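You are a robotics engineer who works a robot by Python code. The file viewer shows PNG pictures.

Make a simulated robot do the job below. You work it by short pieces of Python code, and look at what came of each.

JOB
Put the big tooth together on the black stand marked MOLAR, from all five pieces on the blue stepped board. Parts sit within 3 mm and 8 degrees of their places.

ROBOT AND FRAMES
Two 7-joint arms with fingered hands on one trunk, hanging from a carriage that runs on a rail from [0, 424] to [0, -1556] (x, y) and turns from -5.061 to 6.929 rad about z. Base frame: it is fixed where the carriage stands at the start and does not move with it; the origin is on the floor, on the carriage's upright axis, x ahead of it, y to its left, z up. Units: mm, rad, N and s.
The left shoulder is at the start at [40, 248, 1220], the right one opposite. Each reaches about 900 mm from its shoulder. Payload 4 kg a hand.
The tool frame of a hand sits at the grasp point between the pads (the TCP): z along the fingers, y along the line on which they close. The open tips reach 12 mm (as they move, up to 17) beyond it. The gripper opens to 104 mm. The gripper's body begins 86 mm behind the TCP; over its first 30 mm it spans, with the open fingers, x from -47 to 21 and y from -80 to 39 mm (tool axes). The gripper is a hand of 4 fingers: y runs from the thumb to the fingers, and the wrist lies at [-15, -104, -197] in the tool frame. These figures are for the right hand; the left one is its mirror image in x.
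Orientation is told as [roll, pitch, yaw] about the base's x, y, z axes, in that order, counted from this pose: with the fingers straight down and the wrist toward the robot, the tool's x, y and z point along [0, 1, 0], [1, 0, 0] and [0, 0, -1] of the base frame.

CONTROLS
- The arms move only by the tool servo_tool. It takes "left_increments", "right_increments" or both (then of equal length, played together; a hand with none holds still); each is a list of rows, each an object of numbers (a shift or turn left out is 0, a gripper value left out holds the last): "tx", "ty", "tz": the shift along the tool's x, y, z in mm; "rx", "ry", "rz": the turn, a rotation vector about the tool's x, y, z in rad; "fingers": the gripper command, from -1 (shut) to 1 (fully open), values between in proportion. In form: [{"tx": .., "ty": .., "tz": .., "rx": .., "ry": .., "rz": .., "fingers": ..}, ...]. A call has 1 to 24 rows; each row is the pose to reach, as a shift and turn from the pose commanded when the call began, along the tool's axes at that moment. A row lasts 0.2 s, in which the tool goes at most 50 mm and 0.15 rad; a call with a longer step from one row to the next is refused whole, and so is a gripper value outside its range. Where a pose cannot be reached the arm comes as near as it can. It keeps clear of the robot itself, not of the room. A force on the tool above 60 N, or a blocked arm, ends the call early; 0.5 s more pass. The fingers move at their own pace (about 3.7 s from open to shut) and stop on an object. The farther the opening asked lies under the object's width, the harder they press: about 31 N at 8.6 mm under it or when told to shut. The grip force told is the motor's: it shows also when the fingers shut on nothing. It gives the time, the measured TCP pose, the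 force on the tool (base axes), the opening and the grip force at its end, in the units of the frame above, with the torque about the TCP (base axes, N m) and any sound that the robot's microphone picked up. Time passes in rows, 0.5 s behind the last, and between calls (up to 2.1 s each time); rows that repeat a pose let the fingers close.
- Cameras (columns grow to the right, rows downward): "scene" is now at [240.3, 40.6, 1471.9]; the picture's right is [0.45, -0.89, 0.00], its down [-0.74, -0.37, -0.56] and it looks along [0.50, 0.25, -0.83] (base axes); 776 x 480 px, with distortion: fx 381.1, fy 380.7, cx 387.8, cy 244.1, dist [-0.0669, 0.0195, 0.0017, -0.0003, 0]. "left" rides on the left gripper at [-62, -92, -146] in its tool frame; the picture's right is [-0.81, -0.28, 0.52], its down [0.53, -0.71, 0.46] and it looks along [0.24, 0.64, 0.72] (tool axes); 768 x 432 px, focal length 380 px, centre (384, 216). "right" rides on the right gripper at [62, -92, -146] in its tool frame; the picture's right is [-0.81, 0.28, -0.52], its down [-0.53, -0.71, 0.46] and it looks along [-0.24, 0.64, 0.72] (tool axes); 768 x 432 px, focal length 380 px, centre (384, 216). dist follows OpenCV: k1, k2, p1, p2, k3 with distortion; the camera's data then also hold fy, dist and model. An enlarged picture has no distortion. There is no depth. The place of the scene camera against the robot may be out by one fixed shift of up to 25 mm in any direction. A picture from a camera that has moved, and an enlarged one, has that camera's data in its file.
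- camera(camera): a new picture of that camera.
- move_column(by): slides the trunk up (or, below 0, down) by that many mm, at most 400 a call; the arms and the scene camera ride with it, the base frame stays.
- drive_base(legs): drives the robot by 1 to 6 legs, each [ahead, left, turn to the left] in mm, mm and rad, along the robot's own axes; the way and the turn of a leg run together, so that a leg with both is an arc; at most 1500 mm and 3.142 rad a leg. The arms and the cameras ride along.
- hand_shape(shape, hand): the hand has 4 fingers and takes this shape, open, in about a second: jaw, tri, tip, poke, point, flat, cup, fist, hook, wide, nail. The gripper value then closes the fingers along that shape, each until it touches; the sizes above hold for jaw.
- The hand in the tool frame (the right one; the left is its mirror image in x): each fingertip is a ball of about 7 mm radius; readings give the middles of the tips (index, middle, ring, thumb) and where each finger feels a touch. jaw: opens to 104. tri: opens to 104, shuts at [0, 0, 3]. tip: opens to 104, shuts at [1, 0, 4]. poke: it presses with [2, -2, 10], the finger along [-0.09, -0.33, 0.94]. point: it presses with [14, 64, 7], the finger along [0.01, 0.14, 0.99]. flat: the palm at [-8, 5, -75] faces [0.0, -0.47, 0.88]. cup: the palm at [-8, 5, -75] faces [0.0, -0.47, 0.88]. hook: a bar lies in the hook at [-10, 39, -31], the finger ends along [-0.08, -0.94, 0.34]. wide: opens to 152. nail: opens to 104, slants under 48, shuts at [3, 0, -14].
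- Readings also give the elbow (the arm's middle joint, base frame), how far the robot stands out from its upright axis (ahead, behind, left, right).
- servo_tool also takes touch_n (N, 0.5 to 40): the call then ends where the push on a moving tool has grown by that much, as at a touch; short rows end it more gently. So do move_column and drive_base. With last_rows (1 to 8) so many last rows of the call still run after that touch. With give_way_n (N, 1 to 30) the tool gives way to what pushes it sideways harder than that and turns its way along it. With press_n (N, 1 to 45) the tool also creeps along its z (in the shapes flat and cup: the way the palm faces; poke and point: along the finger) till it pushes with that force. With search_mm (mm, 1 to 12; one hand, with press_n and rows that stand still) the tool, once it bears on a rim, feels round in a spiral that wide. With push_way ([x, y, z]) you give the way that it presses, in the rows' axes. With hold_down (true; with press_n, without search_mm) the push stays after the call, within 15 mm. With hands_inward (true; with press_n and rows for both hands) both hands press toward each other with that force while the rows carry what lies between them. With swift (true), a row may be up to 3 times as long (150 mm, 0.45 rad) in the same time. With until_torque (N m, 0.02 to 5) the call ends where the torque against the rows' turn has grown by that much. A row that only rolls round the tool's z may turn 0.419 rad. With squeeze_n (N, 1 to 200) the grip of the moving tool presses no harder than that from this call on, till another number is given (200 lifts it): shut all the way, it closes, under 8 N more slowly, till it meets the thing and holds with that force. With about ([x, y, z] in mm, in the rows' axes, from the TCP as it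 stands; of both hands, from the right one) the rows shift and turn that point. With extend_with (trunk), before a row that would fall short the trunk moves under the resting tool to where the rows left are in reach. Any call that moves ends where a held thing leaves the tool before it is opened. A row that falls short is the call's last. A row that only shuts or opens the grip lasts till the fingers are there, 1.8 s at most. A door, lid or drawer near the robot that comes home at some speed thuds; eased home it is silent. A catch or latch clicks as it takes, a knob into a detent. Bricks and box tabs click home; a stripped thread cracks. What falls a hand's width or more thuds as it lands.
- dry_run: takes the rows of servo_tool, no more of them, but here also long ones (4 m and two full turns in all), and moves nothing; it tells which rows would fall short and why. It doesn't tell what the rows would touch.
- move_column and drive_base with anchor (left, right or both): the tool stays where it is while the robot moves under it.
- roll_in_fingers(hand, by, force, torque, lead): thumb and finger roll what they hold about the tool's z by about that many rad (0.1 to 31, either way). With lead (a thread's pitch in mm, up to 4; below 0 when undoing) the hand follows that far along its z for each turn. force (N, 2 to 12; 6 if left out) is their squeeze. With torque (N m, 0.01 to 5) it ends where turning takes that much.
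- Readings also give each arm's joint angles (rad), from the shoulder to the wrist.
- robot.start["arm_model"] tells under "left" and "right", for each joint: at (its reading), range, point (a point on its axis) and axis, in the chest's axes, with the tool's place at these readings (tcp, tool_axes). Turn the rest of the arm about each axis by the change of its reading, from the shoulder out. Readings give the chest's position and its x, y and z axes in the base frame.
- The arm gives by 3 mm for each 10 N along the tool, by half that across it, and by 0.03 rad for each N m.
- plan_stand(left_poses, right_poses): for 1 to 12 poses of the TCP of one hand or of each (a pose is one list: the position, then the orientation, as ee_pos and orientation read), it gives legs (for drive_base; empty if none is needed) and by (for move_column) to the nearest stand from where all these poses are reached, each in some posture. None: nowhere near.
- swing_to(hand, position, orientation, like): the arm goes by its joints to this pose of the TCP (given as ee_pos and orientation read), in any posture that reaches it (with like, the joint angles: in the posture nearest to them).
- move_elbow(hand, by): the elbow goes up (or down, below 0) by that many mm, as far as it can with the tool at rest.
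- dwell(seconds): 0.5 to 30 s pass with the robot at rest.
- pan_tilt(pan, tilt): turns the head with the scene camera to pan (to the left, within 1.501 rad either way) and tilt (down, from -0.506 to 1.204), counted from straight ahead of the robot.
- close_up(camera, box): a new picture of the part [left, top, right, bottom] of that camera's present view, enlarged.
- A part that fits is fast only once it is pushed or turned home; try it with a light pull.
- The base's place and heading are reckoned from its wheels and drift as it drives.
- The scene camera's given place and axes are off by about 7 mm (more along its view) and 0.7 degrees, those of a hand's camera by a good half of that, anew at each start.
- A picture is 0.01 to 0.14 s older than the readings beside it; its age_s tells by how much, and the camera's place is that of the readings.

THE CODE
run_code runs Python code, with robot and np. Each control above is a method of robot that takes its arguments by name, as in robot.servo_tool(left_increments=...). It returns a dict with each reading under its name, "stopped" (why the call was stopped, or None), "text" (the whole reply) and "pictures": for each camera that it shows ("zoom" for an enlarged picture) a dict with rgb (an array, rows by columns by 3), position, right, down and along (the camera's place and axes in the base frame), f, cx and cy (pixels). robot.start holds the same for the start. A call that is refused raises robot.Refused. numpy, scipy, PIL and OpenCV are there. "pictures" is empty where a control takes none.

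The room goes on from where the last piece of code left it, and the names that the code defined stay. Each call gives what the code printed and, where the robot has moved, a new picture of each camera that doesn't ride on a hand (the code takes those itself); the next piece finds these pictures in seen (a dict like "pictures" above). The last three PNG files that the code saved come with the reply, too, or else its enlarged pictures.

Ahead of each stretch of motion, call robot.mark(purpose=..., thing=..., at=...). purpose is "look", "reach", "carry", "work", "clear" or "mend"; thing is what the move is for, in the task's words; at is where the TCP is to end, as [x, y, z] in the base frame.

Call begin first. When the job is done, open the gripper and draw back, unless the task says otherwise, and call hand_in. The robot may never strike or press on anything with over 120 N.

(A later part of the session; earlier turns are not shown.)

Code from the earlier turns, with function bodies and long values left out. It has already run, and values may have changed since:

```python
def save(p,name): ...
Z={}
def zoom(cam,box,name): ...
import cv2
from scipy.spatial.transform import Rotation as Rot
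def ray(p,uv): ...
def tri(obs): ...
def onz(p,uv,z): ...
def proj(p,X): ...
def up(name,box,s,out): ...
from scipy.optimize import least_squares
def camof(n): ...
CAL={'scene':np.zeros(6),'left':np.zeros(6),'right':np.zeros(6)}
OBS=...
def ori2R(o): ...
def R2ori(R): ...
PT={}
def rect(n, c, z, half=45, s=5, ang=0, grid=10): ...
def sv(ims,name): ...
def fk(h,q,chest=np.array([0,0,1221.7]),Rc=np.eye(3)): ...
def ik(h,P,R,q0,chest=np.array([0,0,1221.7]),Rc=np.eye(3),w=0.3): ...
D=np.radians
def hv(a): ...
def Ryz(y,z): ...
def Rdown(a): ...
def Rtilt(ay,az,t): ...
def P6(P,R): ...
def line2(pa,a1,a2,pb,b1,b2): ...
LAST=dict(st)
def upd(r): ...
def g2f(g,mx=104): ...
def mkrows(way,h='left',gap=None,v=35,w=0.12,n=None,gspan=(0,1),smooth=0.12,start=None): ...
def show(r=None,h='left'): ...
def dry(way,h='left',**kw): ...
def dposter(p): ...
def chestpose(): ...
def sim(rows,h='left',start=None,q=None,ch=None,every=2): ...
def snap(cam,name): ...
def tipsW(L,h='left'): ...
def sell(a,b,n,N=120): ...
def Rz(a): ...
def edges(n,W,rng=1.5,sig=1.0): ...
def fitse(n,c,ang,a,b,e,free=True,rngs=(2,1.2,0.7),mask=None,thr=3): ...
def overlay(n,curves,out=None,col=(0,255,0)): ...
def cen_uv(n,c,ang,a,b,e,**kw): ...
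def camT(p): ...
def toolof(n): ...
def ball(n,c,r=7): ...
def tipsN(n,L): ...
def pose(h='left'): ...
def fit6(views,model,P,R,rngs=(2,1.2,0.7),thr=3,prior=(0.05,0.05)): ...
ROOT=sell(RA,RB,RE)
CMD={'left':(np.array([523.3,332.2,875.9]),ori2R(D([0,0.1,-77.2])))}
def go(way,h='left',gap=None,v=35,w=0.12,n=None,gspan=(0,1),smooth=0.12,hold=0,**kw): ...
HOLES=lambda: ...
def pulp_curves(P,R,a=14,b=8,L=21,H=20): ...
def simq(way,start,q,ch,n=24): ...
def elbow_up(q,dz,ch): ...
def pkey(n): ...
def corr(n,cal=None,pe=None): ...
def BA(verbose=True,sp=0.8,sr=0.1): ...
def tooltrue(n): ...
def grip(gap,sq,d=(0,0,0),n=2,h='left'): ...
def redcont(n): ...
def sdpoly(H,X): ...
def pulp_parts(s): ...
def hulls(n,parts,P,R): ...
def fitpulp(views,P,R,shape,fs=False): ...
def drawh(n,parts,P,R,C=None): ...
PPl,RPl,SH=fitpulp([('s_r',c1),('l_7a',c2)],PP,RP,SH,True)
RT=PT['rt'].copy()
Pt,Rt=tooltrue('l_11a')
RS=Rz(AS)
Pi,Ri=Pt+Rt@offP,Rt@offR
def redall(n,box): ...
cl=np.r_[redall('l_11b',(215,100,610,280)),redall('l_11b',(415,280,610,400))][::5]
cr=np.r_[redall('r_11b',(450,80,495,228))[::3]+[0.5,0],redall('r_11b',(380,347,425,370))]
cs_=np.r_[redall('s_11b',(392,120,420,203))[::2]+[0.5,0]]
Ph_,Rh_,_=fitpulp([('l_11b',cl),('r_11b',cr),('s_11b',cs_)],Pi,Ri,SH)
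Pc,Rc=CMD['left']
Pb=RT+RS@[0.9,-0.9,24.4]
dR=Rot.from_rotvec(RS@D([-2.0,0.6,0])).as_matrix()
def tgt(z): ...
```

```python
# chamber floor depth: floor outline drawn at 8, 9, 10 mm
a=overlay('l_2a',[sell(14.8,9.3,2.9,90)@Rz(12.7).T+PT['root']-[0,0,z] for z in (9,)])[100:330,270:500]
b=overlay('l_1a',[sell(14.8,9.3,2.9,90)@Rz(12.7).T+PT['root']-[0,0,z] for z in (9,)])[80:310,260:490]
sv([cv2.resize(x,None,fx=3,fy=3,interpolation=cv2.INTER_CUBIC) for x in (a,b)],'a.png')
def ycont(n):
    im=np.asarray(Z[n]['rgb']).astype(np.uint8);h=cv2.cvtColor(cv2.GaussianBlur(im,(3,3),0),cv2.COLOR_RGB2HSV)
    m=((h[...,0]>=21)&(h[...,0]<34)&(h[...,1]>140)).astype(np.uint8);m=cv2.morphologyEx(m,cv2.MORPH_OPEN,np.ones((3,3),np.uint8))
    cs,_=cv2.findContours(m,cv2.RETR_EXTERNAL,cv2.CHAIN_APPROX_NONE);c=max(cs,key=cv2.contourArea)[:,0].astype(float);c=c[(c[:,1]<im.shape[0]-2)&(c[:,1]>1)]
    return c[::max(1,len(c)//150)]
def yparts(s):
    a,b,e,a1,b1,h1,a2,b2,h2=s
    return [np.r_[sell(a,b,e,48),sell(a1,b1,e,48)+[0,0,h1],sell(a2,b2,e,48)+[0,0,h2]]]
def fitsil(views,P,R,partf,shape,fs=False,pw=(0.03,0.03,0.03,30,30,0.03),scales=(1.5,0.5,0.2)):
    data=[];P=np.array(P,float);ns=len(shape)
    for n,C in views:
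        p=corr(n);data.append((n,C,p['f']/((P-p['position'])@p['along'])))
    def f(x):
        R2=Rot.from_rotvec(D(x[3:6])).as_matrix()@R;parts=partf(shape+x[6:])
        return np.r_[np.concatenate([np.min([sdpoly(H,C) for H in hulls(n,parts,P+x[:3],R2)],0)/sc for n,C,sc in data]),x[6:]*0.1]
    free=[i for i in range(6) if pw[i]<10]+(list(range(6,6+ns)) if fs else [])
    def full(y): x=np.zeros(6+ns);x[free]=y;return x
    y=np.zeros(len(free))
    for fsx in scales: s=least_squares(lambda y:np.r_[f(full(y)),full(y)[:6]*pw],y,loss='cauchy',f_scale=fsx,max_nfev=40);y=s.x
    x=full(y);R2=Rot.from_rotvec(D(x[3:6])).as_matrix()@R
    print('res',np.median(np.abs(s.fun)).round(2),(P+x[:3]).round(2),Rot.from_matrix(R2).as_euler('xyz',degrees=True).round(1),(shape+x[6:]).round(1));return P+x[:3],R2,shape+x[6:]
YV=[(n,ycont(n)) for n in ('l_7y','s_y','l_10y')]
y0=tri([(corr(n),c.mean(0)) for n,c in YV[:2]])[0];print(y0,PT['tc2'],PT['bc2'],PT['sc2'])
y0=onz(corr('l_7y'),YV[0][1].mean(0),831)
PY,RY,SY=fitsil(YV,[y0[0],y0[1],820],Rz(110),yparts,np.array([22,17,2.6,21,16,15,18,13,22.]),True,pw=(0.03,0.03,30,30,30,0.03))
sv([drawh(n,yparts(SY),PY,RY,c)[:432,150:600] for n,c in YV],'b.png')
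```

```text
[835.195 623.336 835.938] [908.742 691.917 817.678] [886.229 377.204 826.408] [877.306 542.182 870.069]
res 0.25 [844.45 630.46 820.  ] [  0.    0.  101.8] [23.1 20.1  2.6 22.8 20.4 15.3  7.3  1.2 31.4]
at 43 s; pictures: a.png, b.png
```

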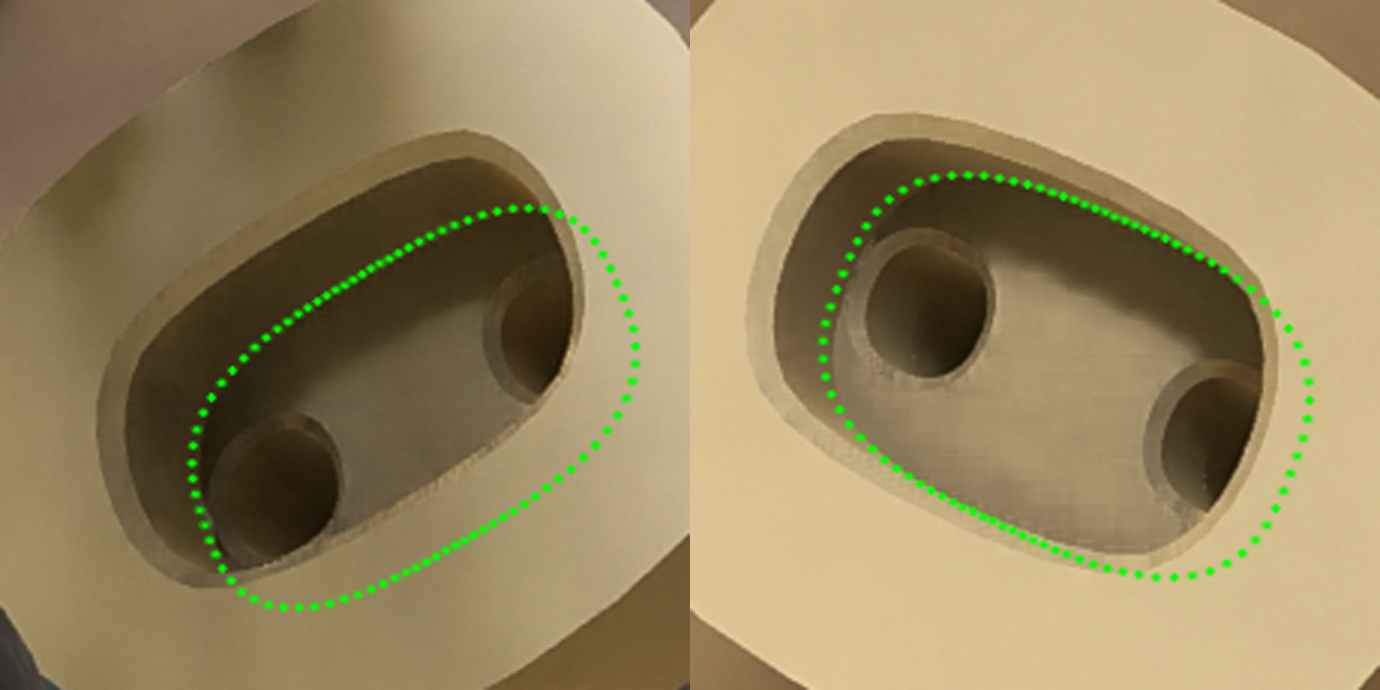

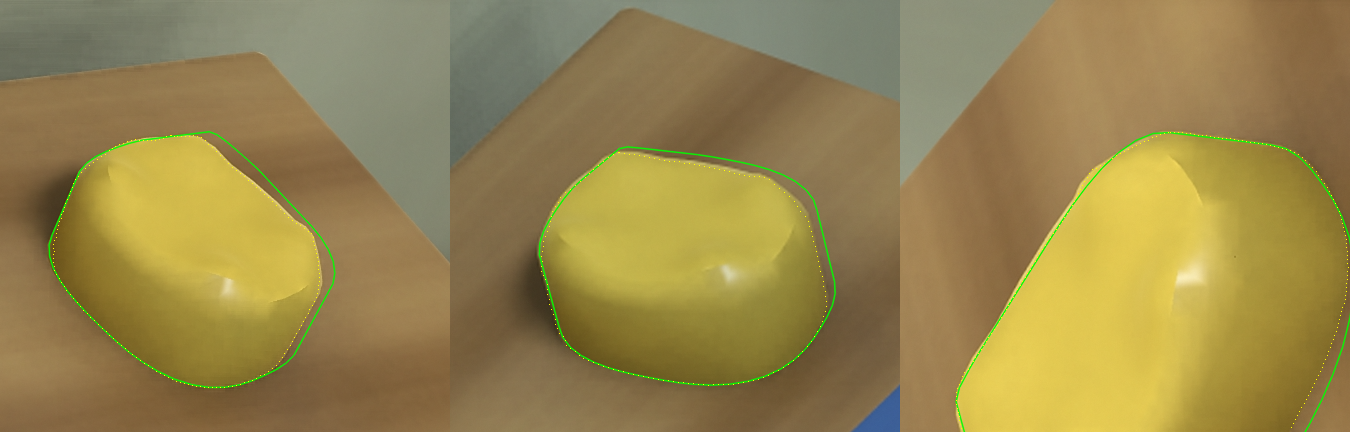

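```python
PY,RY,SY=fitsil(YV[:2],[y0[0],y0[1],821],Rz(110),yparts,np.array([22,17,2.6,21,16,15,18,13,22.]),True,pw=(0.03,0.03,30,30,30,0.03))
qn=np.array(LAST['left_joint angles']);c0,Rc0=chestpose();Pc,Rc=CMD['left']
def chs(psi,s,z=1269.7): return (np.array([0,s,z]),Rz(-psi))
def simanchor(P,R,q,a,b):
    o=[]
    for t in np.linspace(0,1,15):
        ch=chs(*(np.array(a)*(1-t)+np.array(b)*t));q,e=ik('left',P,R,q,*ch);pts=fk('left',q,*ch)[2];o.append([e,pts[3][2],dposter(pts[3])])
    o=np.array(o);print('  anchor q',q.round(2),o[:,0].max().round(1),'elb',pts[3].round(),o[:,1].min().round(),o[:,2].min().round());return q
Pv=np.array([720,400,985.]);Rv=Rdown(-5);Yg=np.array([843,629,835.]);Ry=Rdown(18)
for psi,s in((50,215),(60,215),(65,230)):
    print(psi,s)
    q=simq([(Pc+[-5,5,45],Rc),(Pv,Rv)],(Pc,Rc),qn,chs(0,0))
    q=simanchor(Pv,Rv,q,(0,0),(psi,0))
    Pe=Yg+[0,-s,85]
    q=simq([(Pe,Ry)],(Pv,Rv),q,chs(psi,0))
    q=simq([(Yg,Ry)],(Yg+[0,0,85],Ry),q,chs(psi,s))
    q=simq([(Yg+[0,0,100],Ry)],(Yg,Ry),q,chs(psi,s))
    q=simq([(RT+[0,0,40],Rdown(-39)),(RT+[0,0,14],Rdown(-39))],(Yg+[0,-s,100],Ry),q,chs(psi,0))
    q=simq([(RT+[0,0,50],Rdown(-39)),([690,409,900],Rdown(-8)),([690,409,845],Rdown(-8))],(RT+[0,0,14],Rdown(-39)),q,chs(psi,0))
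    q=simq([(RT+[0,0,60],Rdown(-39)),([516,218,900],Rdown(28)),([516,218,830],Rdown(28))],(np.array([690,409,845.]),Rdown(-8)),q,chs(psi,0))
```

```text
res 0.1 [841.57 628.95 821.  ] [  0.    0.  102.5] [22.5 17.9  2.7 22.3 18.3 14.  20.6 15.6 18.9]
50 215
  q [ 0.86  0.55 -0.35  1.09  0.69 -1.21 -0.08] err 0.0 elb [ 272.  410. 1109.] min z 1075.0 dpost 176.0 160.0
  anchor q [-0.52  0.6   1.38  1.64  0.85 -1.4  -0.22] 0.0 elb [ 298.  354. 1049.] 1049.0 169.0
  q [-0.24  0.85  1.05  1.11  0.52 -1.11  0.17] err 0.0 elb [ 396.  322. 1079.] min z 1049.0 dpost 232.0 213.0
  q [-0.17  0.82  0.95  0.92  0.51 -0.91  0.12] err 0.0 elb [ 400.  519. 1066.] min z 1066.0 dpost 83.0 87.0
  q [-0.25  0.87  1.07  1.14  0.52 -1.15  0.17] err 0.0 elb [ 397.  539. 1082.] min z 1066.0 dpost 83.0 87.0
  q [-0.57  0.43  1.17  1.86  1.09 -1.37 -0.59] err 0.0 elb [ 247.  341. 1024.] min z 1024.0 dpost 231.0 227.0
  q [-0.5   0.42  1.27  1.51  0.87 -1.13 -0.45] err 0.0 elb [ 254.  329. 1016.] min z 1016.0 dpost 230.0 179.0
  q [-0.49 -0.34  0.89  2.35 -0.12 -1.21  0.5 ] err 0.0 elb [ 67. 173. 983.] min z 978.0 dpost 231.0 183.0
60 215
  q [ 0.86  0.55 -0.35  1.09  0.69 -1.21 -0.08] err 0.0 elb [ 272.  410. 1109.] min z 1075.0 dpost 176.0 160.0
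  anchor q [-0.62  0.48  1.65  1.6   0.88 -1.42 -0.33] 0.0 elb [ 309.  317. 1048.] 1047.0 170.0
  q [-0.43  0.77  1.41  1.1   0.52 -1.12  0.05] err 0.0 elb [ 406.  287. 1075.] min z 1048.0 dpost 265.0 235.0
  q [-0.35  0.75  1.32  0.9   0.52 -0.91 -0.01] err 0.0 elb [ 411.  485. 1063.] min z 1063.0 dpost 113.0 104.0
  q [-0.44  0.78  1.43  1.12  0.53 -1.16  0.05] err 0.0 elb [ 407.  504. 1078.] min z 1063.0 dpost 112.0 104.0
  q [-0.61  0.28  1.43  1.84  1.12 -1.44 -0.7 ] err 0.0 elb [ 252.  296. 1018.] min z 1018.0 dpost 268.0 250.0
  q [-0.55  0.32  1.54  1.45  0.91 -1.17 -0.57] err 0.0 elb [ 270.  290. 1015.] min z 1015.0 dpost 266.0 192.0
  q [-0.65 -0.38  1.03  2.36  0.02 -1.15  0.6 ] err 0.0 elb [  64.  193. 1012.] min z 977.0 dpost 267.0 195.0
65 230
  q [ 0.86  0.55 -0.35  1.09  0.69 -1.21 -0.08] err 0.0 elb [ 272.  410. 1109.] min z 1075.0 dpost 176.0 160.0
  anchor q [-0.66  0.43  1.77  1.56  0.89 -1.42 -0.38] 0.0 elb [ 314.  300. 1051.] 1046.0 170.0
  q [-0.5   0.71  1.54  1.11  0.52 -1.13  0.02] err 0.0 elb [ 409.  266. 1071.] min z 1051.0 dpost 282.0 246.0
  q [-0.42  0.69  1.46  0.92  0.51 -0.93 -0.03] err 0.0 elb [ 413.  479. 1059.] min z 1059.0 dpost 116.0 107.0
  q [-0.51  0.72  1.56  1.14  0.52 -1.17  0.03] err 0.0 elb [ 410.  498. 1074.] min z 1059.0 dpost 116.0 107.0
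  q [-0.63  0.22  1.55  1.82  1.14 -1.47 -0.76] err 0.0 elb [ 256.  275. 1018.] min z 1018.0 dpost 286.0 264.0
  q [-0.58  0.28  1.66  1.41  0.93 -1.18 -0.63] err 0.0 elb [ 278.  272. 1018.] min z 1018.0 dpost 284.0 199.0
  q [-0.79 -0.38  1.05  2.35  0.09 -1.1   0.73] err 0.0 elb [  66.  219. 1040.] min z 977.0 dpost 285.0 202.0
at 43 s; pictures: none, as the robot has not moved
```

```python
robot.mark(purpose='reach',thing='yellow dentin piece of the big tooth',at=[842,629,835])
Pc,Rc=CMD['left']
r=go([(Pc+[-3,3,32],Rc),(Pv,Rv)],w=0.128,v=16,smooth=0.05,gap=80,gspan=(0.1,1),n=24)
r=upd(robot.hand_shape(shape='tri',hand='left'));show()
zoom('right',[70,110,160,190],'r_14')
zoom('scene',[355,208,405,253],'s_14')
snap('left','l_14');uv=proj(corr('l_14'),RT)[0];print(uv)
zoom('left',[int(uv[0]-70),int(uv[1]-55),int(uv[0]+70),int(uv[1]+55)],'l_14s')
sv([drawh('l_14s',pulp_parts(SH),RT-[0,0,9],RS),drawh('r_14',pulp_parts(SH),RT-[0,0,9],RS)],'a.png')
```

```text
t 48.1 stopped None pos [719.0, 400.2, 986.4] ori [ 0.3 -0.1 -5. ] F [0.0, -0.8, -0.9] gap 81.1 grip 0.1 
 elbow [272.2, 419.5, 1115.1] q [0.878, 0.597, -0.421, 1.105, 0.744, -1.185, -0.038] chest [0.4, 0.5, 1269.1] 
 tips [[0.0, 47.1, 4.1], [9.9, -4.0, -47.2], [25.1, -7.0, -55.4], [0.2, -48.1, 2.4]]
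t 49.0 stopped None pos [718.4, 400.6, 986.5] ori [ 0.4 -0.1 -4.9] F [-0.4, -0.1, 0.7] gap 95.0 grip 0.0 
 elbow [272.2, 419.5, 1115.1] q [0.878, 0.597, -0.419, 1.101, 0.747, -1.185, -0.044] chest [0.4, 0.7, 1269.1] 
 tips [[-8.9, 58.7, 2.8], [9.0, 51.7, 5.4], [25.1, -7.0, -55.4], [0.7, -58.9, 2.2]]
r_14 5.40 times; it has an f, cx and cy of its own 2049.2 1836.6 572.4 (432, 768, 3)
s_14 10.68 times; it has an f, cx and cy of its own 4069.5 471.4 386.2 (481, 776, 3)
[750.396 272.918]
Traceback (most recent call last):
  File "code52", line 9, in <module>
    zoom('left',[int(uv[0]-70),int(uv[1]-55),int(uv[0]+70),int(uv[1]+55)],'l_14s')
    ~~~~^^^^^^^^^^^^^^^^^^^^^^^^^^^^^^^^^^^^^^^^^^^^^^^^^^^^^^^^^^^^^^^^^^^^^^^^^^
  File "code2", line 3, in zoom
    r=robot.close_up(camera=cam,box=box); p=r['pictures']['zoom']; Z[name]=p; save(p,name+'.png'); print(name,r['text'],p['f'],p['cx'],p['cy'],p['rgb'].shape); return p
Refused: 820 is not a number from 0 to 768
at 51 s; pictures: scene, r_14.png, s_14.png, l_14.png
```

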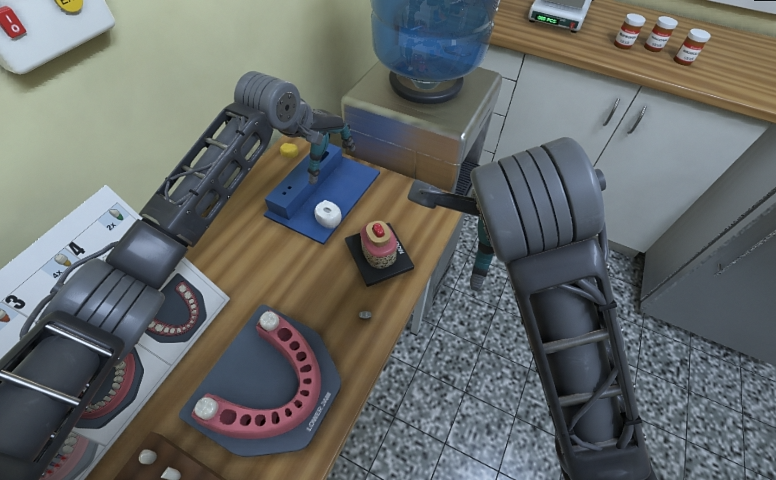

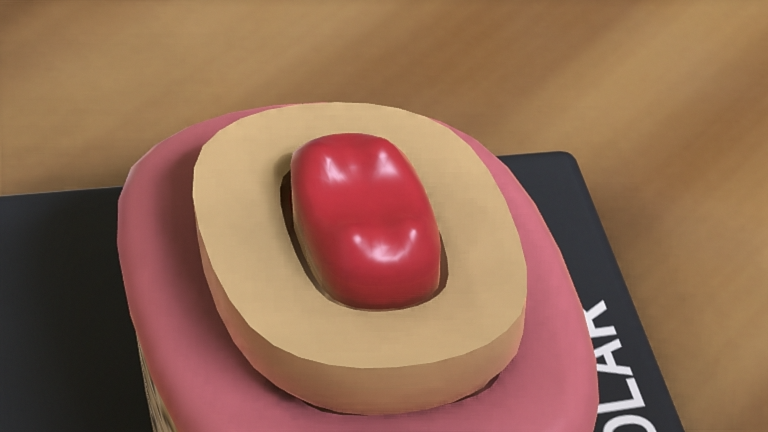

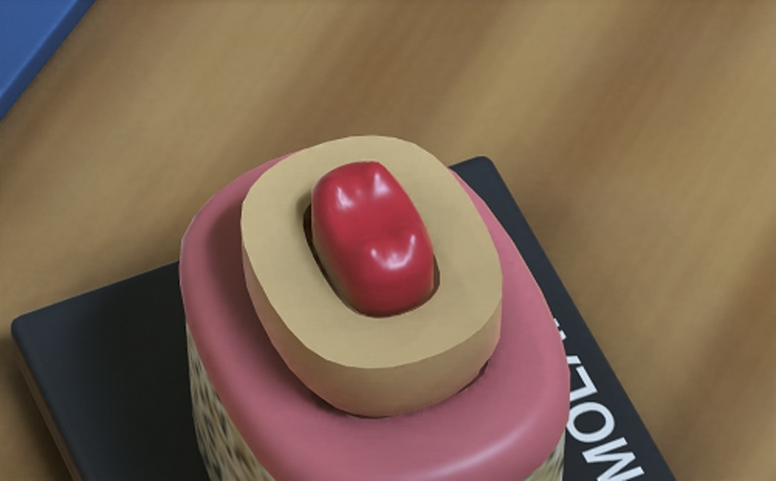

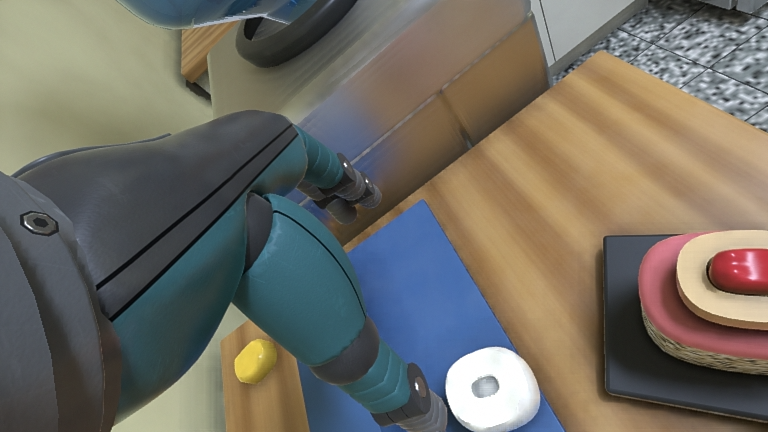

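```python
def zat(cam,P,hw,hh,name):
    p=robot.camera(camera=cam)['pictures'][cam];n=name[0]+'_full';Z[n]=p;u,v=proj(corr(n),np.array(P,float))[0];H,W=p['rgb'].shape[:2]
    return zoom(cam,[int(max(0,u-hw)),int(max(0,v-hh)),int(min(W,u+hw)),int(min(H,v+hh))],name)
zoom('left',[215,315,305,395],'l_14y');zoom('left',[430,340,560,432],'l_14w')
robot.mark(purpose='look',thing='yellow dentin piece of the big tooth',at=[719,400,986])
r=upd(robot.pan_tilt(pan=1.5,tilt=0.974));print(r['head pan, tilt'],r['stands out'],r['robot x, y, heading'])
```

```text
l_14y 5.40 times; it has an f, cx and cy of its own 2049.2 1053.6 -534.6 (432, 768, 3)
l_14w 4.70 times; it has an f, cx and cy of its own 1781.9 -137.2 -582.3 (432, 768, 3)
[1.501, 0.974] [796.0, 94.0, 498.0, 312.0] [2.2, 1.0, -0.0]
at 56 s; pictures: scene, l_14y.png, l_14w.png
```

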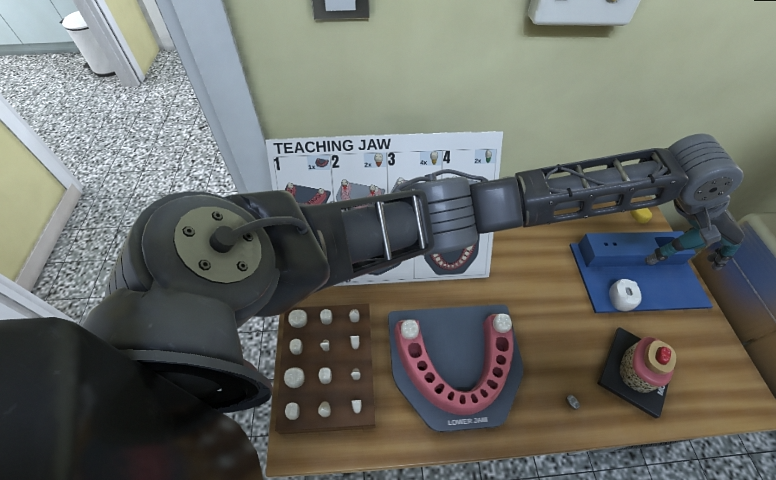

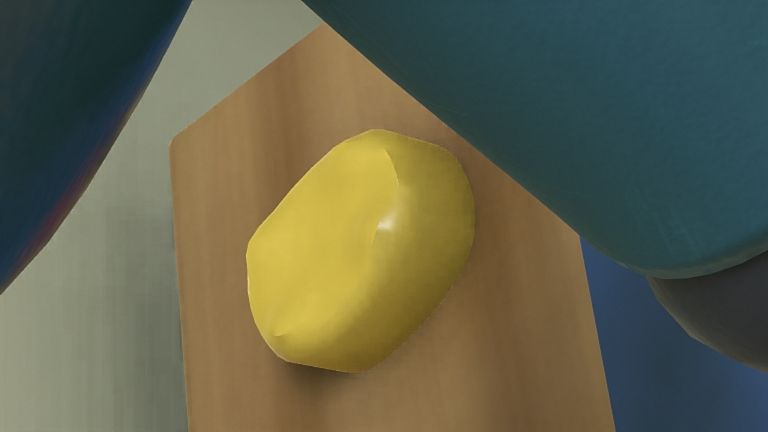

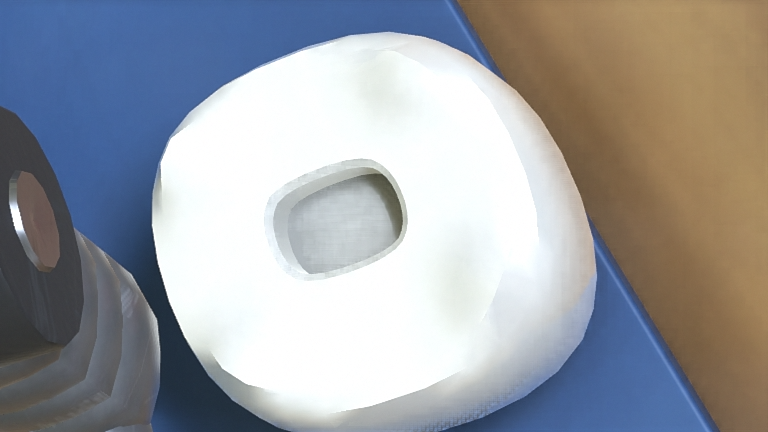

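```python
zat('scene',PT['fill'],22,16,'s_15f')
robot.mark(purpose='reach',thing='yellow dentin piece of the big tooth',at=[842,629,835])
r=upd(robot.drive_base(legs=[[0,0,-1.047]],anchor='left'));show();print(r['text'])
```

```text
s_15f 14.00 times; it has an f, cx and cy of its own 5336.8 -2347.0 -2084.8 (481, 776, 3)
t 62.2 stopped None pos [716.6, 408.1, 986.5] ori [ 0.3 -0.2 -4.4] F [-0.5, -0.6, -0.3] gap 97.4 grip 0.2 
 elbow [265.3, 476.3, 1127.5] q [0.234, 1.084, 0.019, 1.464, 0.963, -1.127, 0.147] chest [-0.3, 0.4, 1268.5] 
 tips [[-8.9, 58.7, 2.8], [9.1, 59.2, 4.1], [25.1, -7.0, -55.4], [0.1, -58.9, 1.2]]
t: 62.2
left_ee_pos: [716.6, 408.1, 986.5]
left_orientation: [0.006, -0.004, -0.077]
left_ft_force: [-0.5, -0.6, -0.3]
left_wrist_torque: [-0.01, -0.03, 0.03]
left_finger_gap: 97.4
left_grasp_force: 0.2
left_shape: tri
left_fingertips: [[-8.9, 58.7, 2.8], [9.1, 59.2, 4.1], [25.1, -7.0, -55.4], [0.1, -58.9, 1.2]]
left_joint angles: [0.234, 1.084, 0.019, 1.464, 0.963, -1.127, 0.147]
left_elbow: [265.3, 476.3, 1127.5]
right_ee_pos: [547.5, -128.7, 1124.4]
right_orientation: [-0.001, -0.001, -0.316]
right_ft_force: [-0.5, 0.0, -0.1]
right_wrist_torque: [-0.02, -0.01, 0.02]
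right_finger_gap: 103.5
right_grasp_force: 0.1
right_shape: jaw
right_fingertips: [[6.8, 57.8, 3.2], [-10.9, 59.0, 4.2], [-28.7, 59.4, -0.1], [0.7, -59.0, 2.1]]
right_joint angles: [0.894, -0.147, -0.663, 1.642, 0.042, -1.929, 0.689]
right_elbow: [230.2, -265.2, 1088.2]
trunk travel left (down, up): [-390.0, 373.0]
robot x, y, heading: [-1.9, 2.0, -0.317]
stands out: [637.0, 94.0, 660.0, 312.0]
chest position: [-0.3, 0.4, 1268.5]
chest axes: [[0.9503, -0.3114, 0.0], [0.3114, 0.9503, 0.0001], [0.0, -0.0001, 1.0]]
head pan, tilt: [1.501, 0.974]
cut short: leg 1
at 62 s; pictures: scene, s_15f.png
```

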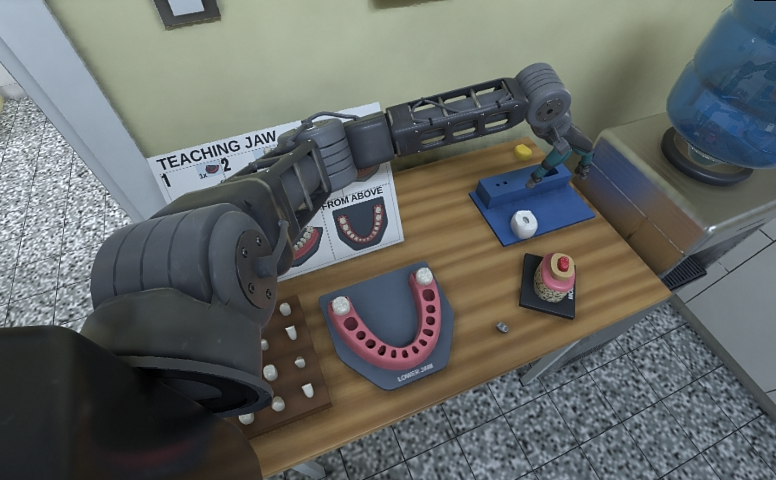

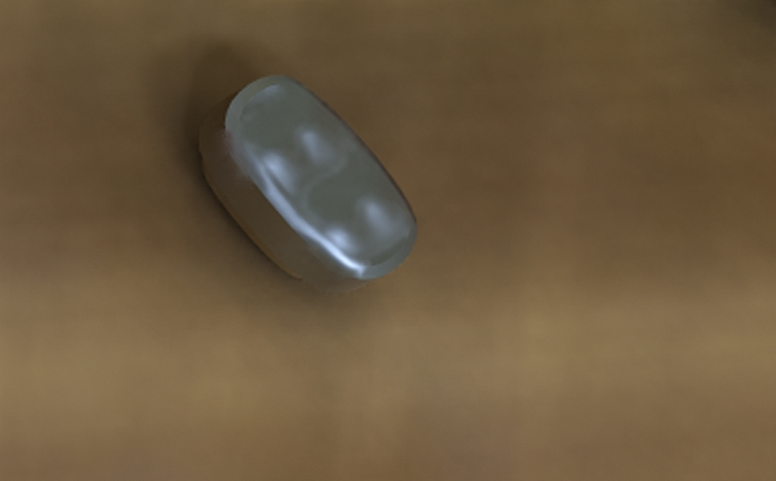

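```python
Z['s_16']=seen['scene']
q=simanchor(np.array([716.6,408.1,986.5]),Rdown(-4.4),np.array([0.878,0.597,-0.419,1.101,0.747,-1.185,-0.044]),(0,0),(18.2,0))
qn=np.array(LAST['left_joint angles'])
q=simanchor(np.array([716.6,408.1,986.5]),Rdown(-4.4),qn,(18.2,0),(60,0))
# switch box lower front right corner
pA=dict(Z['s_0']);Z['s_a0']=pA
pB=dict(Z['s_full']);Z['s_b0']=pB
pC=dict(Z['s_0']);pC.update({k:Z['s_7'][k] for k in('position','right','down','along')});Z['s_c0']=pC
print('box corner',tri([(corr('s_b0'),(628,22)),(corr('s_c0'),(113,24))]),tri([(corr('s_b0'),(535,22)),(corr('s_c0'),(17,70))]))
print('poster top',tri([(corr('s_b0'),(503,131)),(corr('s_c0'),(106,185)),(corr('s_16'),(379,102)),(corr('s_0'),(87,163))]))
print('wall frame',tri([(corr('s_b0'),(369,21)),(corr('s_16'),(221,18))]))
```

```text
anchor q [ 0.24  1.06  0.04  1.45  0.95 -1.15  0.12] 0.0 elb [ 268.  471. 1123.] 1108.0 162.0
  anchor q [-0.73  0.47  1.63  1.59  0.96 -1.35 -0.28] 0.0 elb [ 294.  338. 1067.] 1065.0 161.0
box corner (array([ 624.054,  733.285, 1233.934]), [0.69, 0.69]) (array([ 463.538,  738.816, 1233.256]), [2.15, 2.15])
poster top (array([ 439.691,  682.269, 1050.268]), [0.55, 1.97, 1.24, 0.7])
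wall frame (array([ 188.808,  725.663, 1242.3  ]), [1.63, 1.63])
at 62 s; pictures: none, as the robot has not moved
```

```python
for i in range(3):
    hd=LAST['robot x, y, heading'][2]
    if hd<-1.0 or LAST['stopped']: break
    r=upd(robot.drive_base(legs=[[0,0,float(-1.047-hd)]],anchor='left'));show();print(r['robot x, y, heading'],r.get('cut short'))
```

```text
t 71.2 stopped None pos [724.8, 389.3, 984.8] ori [ 0.2 -0.2 -5.7] F [0.3, 0.8, -0.6] gap 97.4 grip 0.2 
 elbow [293.3, 338.2, 1072.5] q [-0.784, 0.464, 1.607, 1.606, 1.0, -1.312, -0.251] chest [-0.3, 0.4, 1268.6] 
 tips [[-8.9, 58.7, 2.8], [9.1, 59.2, 4.1], [25.1, -7.0, -55.4], [0.1, -58.9, 1.2]]
[0.7, 0.4, -1.068] None
at 71 s; pictures: scene
```

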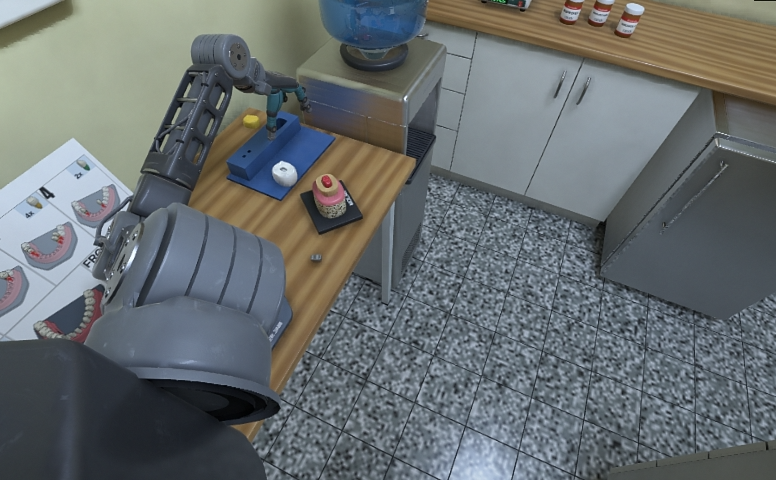

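```python
CMD['left']=pose()
Ry=Rdown(12.5)
r=go([([818,419,925],Ry)],gap=58,v=22,w=0.08)
hd=LAST['robot x, y, heading'][2];s=205
r=upd(robot.drive_base(legs=[[float(s*np.sin(hd)),float(s*np.cos(hd)),0]]));show();print(r['robot x, y, heading'],r.get('cut short'))
CMD['left']=pose()
snap('left','l_17')
zat('left',[842,629,832],70,55,'l_17y')
```

```text
t 75.8 stopped None pos [816.9, 419.8, 924.6] ori [ 0.2  0.2 12.5] F [-0.4, -0.6, -0.7] gap 62.6 grip 0.1 
 elbow [379.3, 313.8, 1083.8] q [-0.651, 0.7, 1.452, 1.182, 0.738, -1.101, -0.005] chest [-0.4, 0.3, 1268.6] 
 tips [[-8.7, 37.3, 3.9], [8.7, 36.4, 5.0], [25.1, -7.0, -55.4], [0.1, -39.2, 3.5]]
t 77.8 stopped None pos [818.9, 624.3, 924.9] ori [ 0.2  0.1 12.4] F [0.3, 0.4, -0.7] gap 57.2 grip 0.1 
 elbow [375.3, 518.1, 1085.5] q [-0.651, 0.7, 1.452, 1.18, 0.738, -1.1, -0.005] chest [1.3, 204.5, 1268.4] 
 tips [[-9.4, 36.1, 3.7], [8.7, 36.4, 5.0], [25.1, -7.0, -55.4], [-0.6, -36.9, 1.6]]
[-0.7, 200.4, -1.077] None
l_17y 3.93 times; it has an f, cx and cy of its own 1490.3 156.2 -110.0 (432, 768, 3)
at 78 s; pictures: scene, l_17.png, l_17y.png
```

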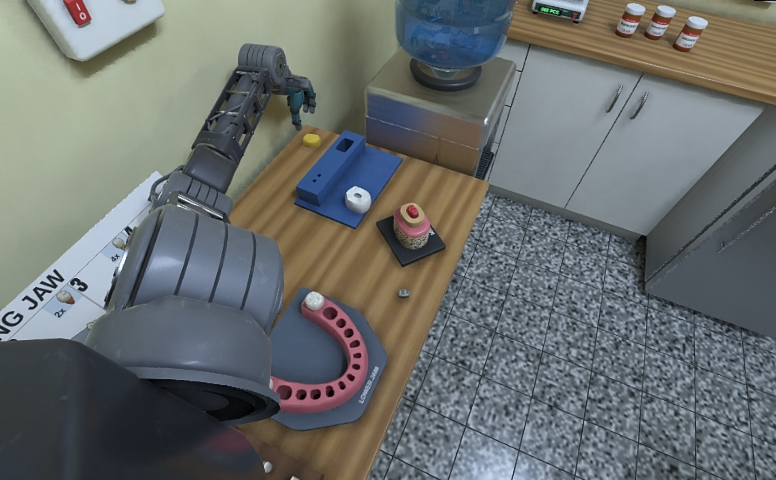

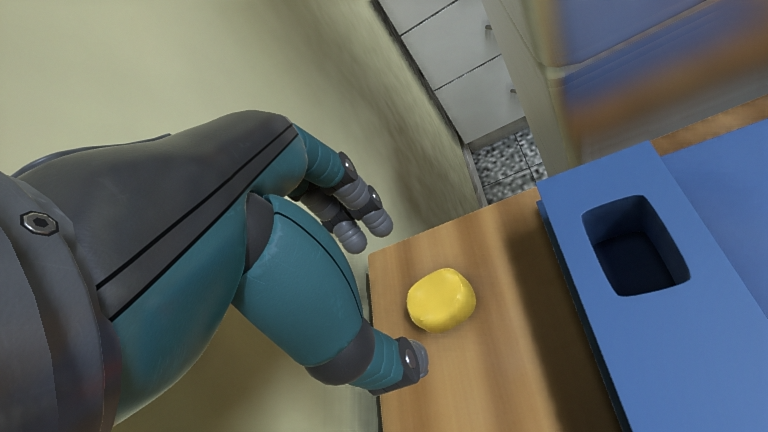

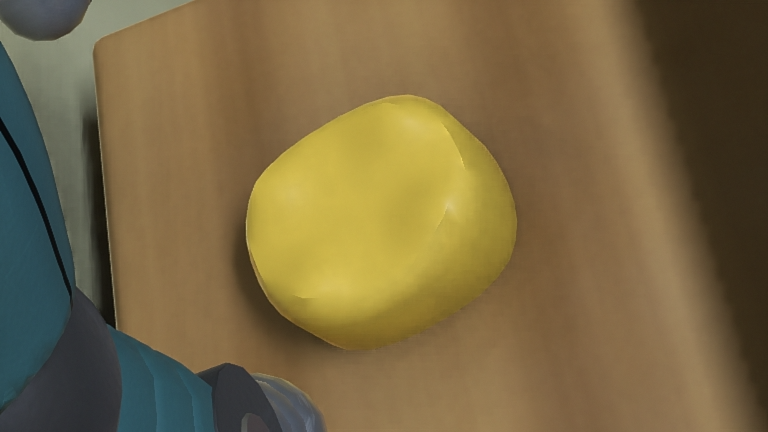

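```python
zoom('left',[510,125,710,305],'l_17b')
zoom('scene',[280,115,410,195],'s_17')
for k in('sc2','sc3','bh1'): print(k,proj(corr('l_17b'),PT[k]),proj(corr('s_17'),PT[k]))
print(proj(corr('l_17y'),PT['tc2']))
```

```text
l_17b 2.40 times; it has an f, cx and cy of its own 910.8 -153.6 218.4 (432, 768, 3)
s_17 5.87 times; it has an f, cx and cy of its own 2237.8 643.0 769.9 (481, 776, 3)
sc2 [[214.372 138.608]] [[389.878  93.81 ]]
sc3 [[484.751  37.875]] [[506.992 133.799]]
bh1 [[412.337 407.437]] [[332.979 205.92 ]]
[[101.805  41.698]]
at 78 s; pictures: l_17b.png, s_17.png
```

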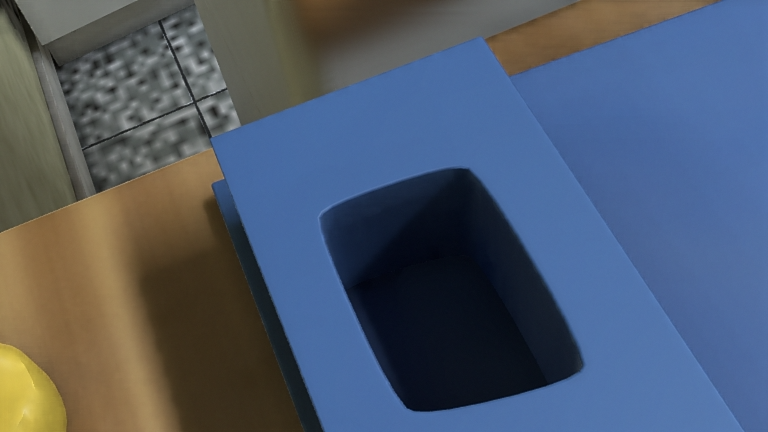

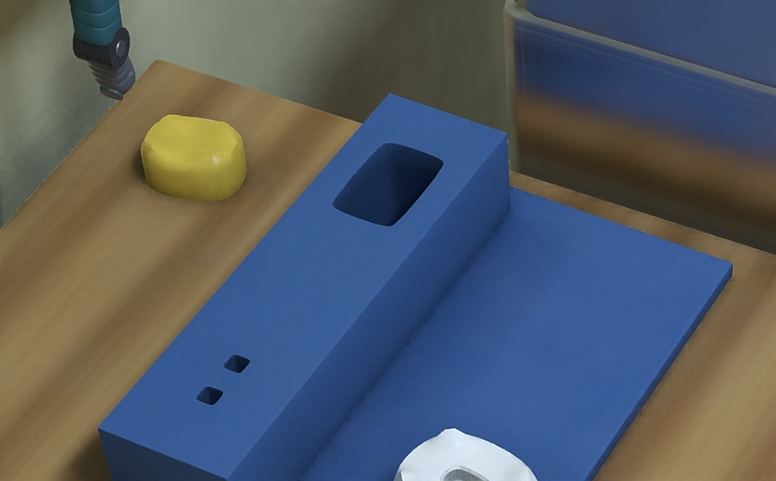

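```python
OBS['sc2']+=[('l_17b',(210,139)),('s_17',(390,93.5))];OBS['sc3']+=[('l_17b',(483,38.5)),('s_17',(508,133))]
OBS['h1'].append(('s_17',(236.5,363.5)));OBS['h2'].append(('s_17',(210,395.5)));OBS['bc2'].append(('s_17',(732,264)))
OBS['tc2']+=[('l_17y',(95,44)),('s_17',(157,60)),('l_14y',(171,142))]
OBS['white'].append(('l_14w',(336,219)))
BA(False);RT=PT['rt'].copy()
for k in('sc2','sc3','tc2','bc2','white','rt'):print(k,PT[k])
print(tooltrue('l_17y')[0],pose()[0],CAL['left'][:3],np.degrees(CAL['left'][3:]))
YV=[(n,ycont(n)) for n in ('l_7y','s_y','l_14y','l_17y')]
PY,RY,SY=fitsil(YV,PY,RY,yparts,SY,True,pw=(0.03,0.03,0.1,30,30,0.03))
sv([drawh(n,yparts(SY),PY,RY,c)[50:432,170:550] for n,c in YV],'b.png')
```

```text
sc2 [877.338 542.51  870.375]
sc3 [875.001 482.8   870.486]
tc2 [909.305 693.115 817.328]
bc2 [886.19  377.586 826.329]
white [689.751 409.234 862.079]
rt [659.01  263.033 907.325]
[819.229 623.587 924.743] [818.901 624.176 925.032] [-0.357  1.673 -2.596] [0.254 0.435 0.16 ]
res 0.16 [844.16 631.61 818.66] [  0.   0. 101.] [22.8 18.3  2.6 22.7 19.3 14.2 21.3 16.6 18.4]
at 78 s; pictures: b.png
```

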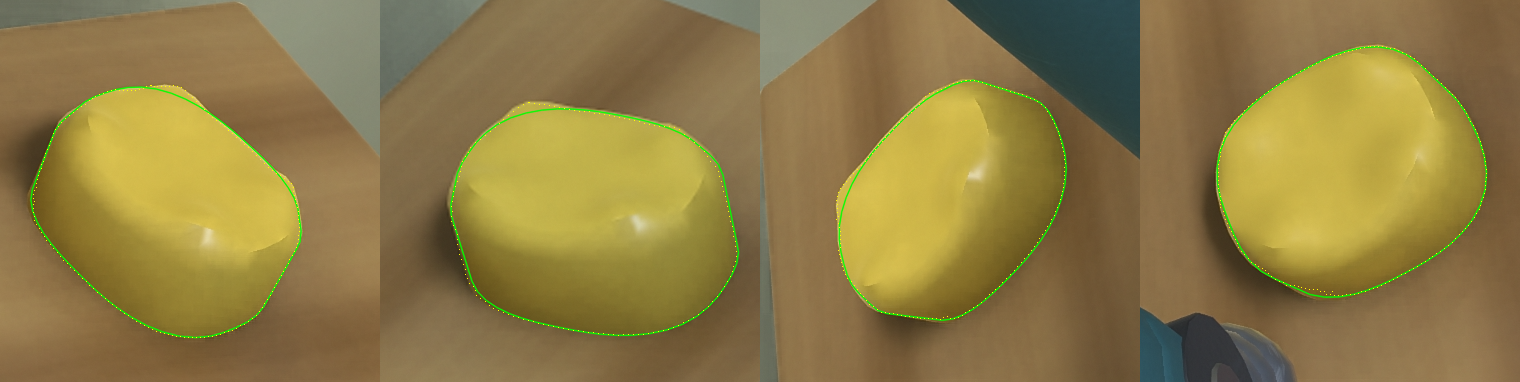

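```python
Ry=Rdown(11);Yg=np.array([844.0,631.6,833.5])
way=[(Yg+[0,0,38],Ry),(Yg,Ry)]
r=dry(way,start=CMD['left'],v=13)
r=go(way,v=13,gap=50,hold=1)
zoom('left',[320,200,500,360],'l_18y')
print(pose()[0])
t=tipsN('l_18y',LAST)
sv([drawh('l_18y',yparts(SY),PY,RY,np.concatenate([proj(corr('l_18y'),ball('l_18y',x)) for x in t[[0,1,3]]]).clip(0,431))],'a.png')
```

```text
10 every row is in reach
left fingertips at the last pose, as now bent (base frame): [[881.0, 629.0, 830.0], [877.0, 647.0, 830.0], [832.0, 654.0, 890.0], [807.0, 624.0, 832.0]]
t 80.4 stopped None pos [842.2, 633.1, 831.3] ori [ 0.1  0.2 10.9] F [0.4, 1.0, 0.1] gap 50.0 grip 0.1 
 elbow [417.7, 489.5, 1086.9] q [-0.497, 0.806, 1.328, 0.768, 0.794, -0.85, -0.22] chest [1.2, 204.7, 1268.4] 
 tips [[-9.2, 31.7, 4.0], [9.3, 32.9, 3.5], [25.4, -7.0, -54.7], [-0.9, -32.8, 2.6]]
l_18y 2.70 times; it has an f, cx and cy of its own 1024.6 313.8 43.2 (432, 768, 3)
[842.403 633.186 831.812]
at 80 s; pictures: scene, l_18y.png, a.png
```

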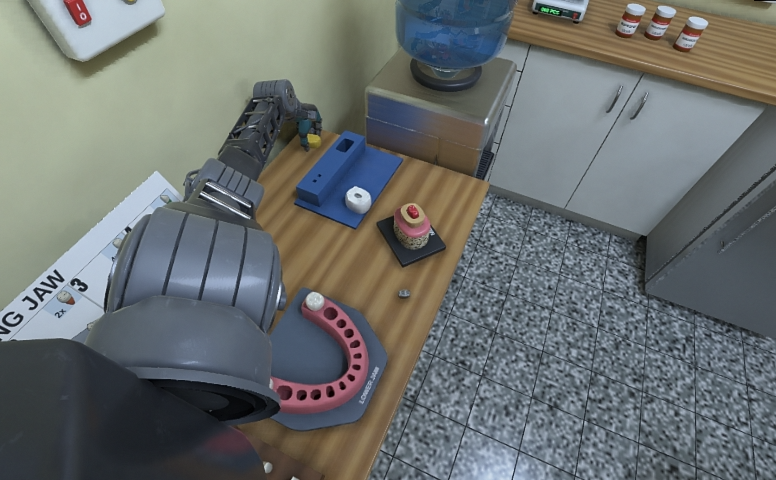

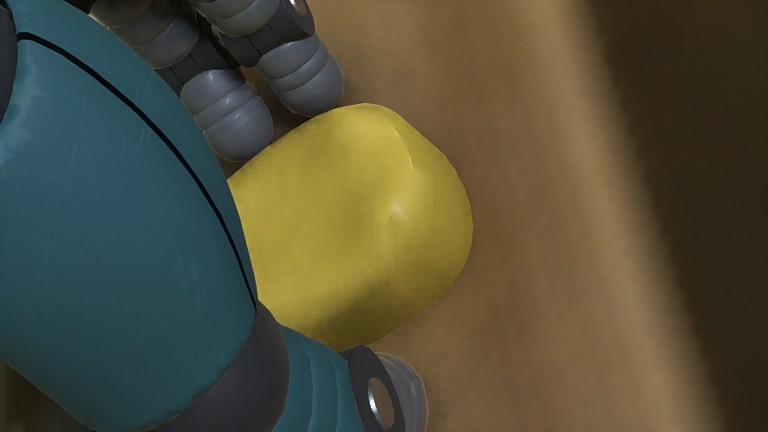

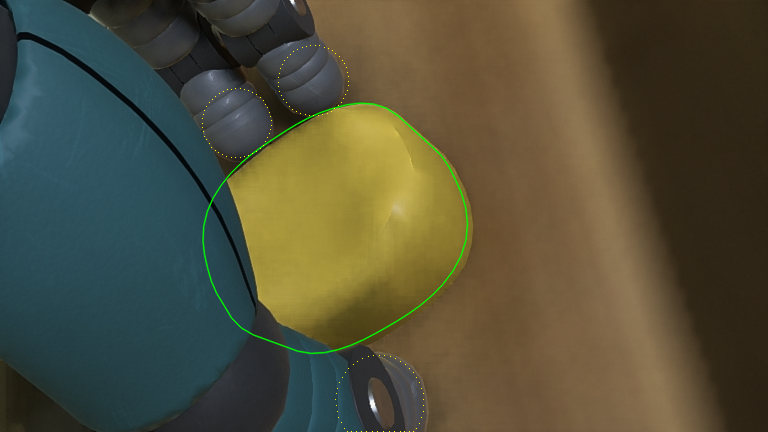

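```python
r=grip(24,10,(1.7,-2.2,2.0),n=3)
print(pose()[0])
zoom('left',[320,200,500,360],'l_19y')
zoom('scene',[290,115,340,165],'s_19y')
c=ycont('l_19y');c=c[((c[:,0]>345)&(c[:,1]<305))|((c[:,1]<165)&(c[:,0]>240))]
Py,Ryy,_=fitsil([('l_19y',c)],PY,RY,yparts,SY,False,pw=(0.03,0.03,30,30,30,0.03))
sv([drawh('l_19y',yparts(SY),Py,Ryy,c)],'a.png')
Pt,Rt=tooltrue('l_19y');offY=Rt.T@(Py-Pt);offYR=Rt.T@Ryy;print(offY,offYR)
```

```text
t 81.4 stopped None pos [844.7, 631.1, 835.0] ori [ 0.1  0.2 10.9] F [-1.1, -0.2, 0.4] gap 34.8 grip 10.1 
 elbow [420.6, 489.8, 1086.9] q [-0.494, 0.81, 1.323, 0.771, 0.791, -0.853, -0.209] chest [1.2, 204.7, 1268.4] 
 tips [[-9.2, 23.0, 4.2], [8.6, 23.5, 2.6], [24.8, -7.1, -60.0], [0.4, -23.7, 2.6]]
[[-8.8, 19.5, 3.5], [8.9, 18.0, 2.9], None, [-0.8, -18.8, 1.9]] [-0.17, 0.22, -0.01]
[844.623 630.964 834.79 ]
l_19y 2.70 times; it has an f, cx and cy of its own 1024.6 313.8 43.2 (432, 768, 3)
s_19y 9.34 times; it has an f, cx and cy of its own 3560.9 1074.8 1224.3 (481, 776, 3)
res 0.08 [846.17 630.24 818.66] [ 0.   0.  99.2] [22.8 18.3  2.6 22.7 19.3 14.2 21.3 16.6 18.4]
[-0.928  1.535 15.918] [[ 1.     0.028  0.003]
 [ 0.028 -1.    -0.003]
 [ 0.003  0.003 -1.   ]]
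at 81 s; pictures: scene, l_19y.png, s_19y.png, a.png
```

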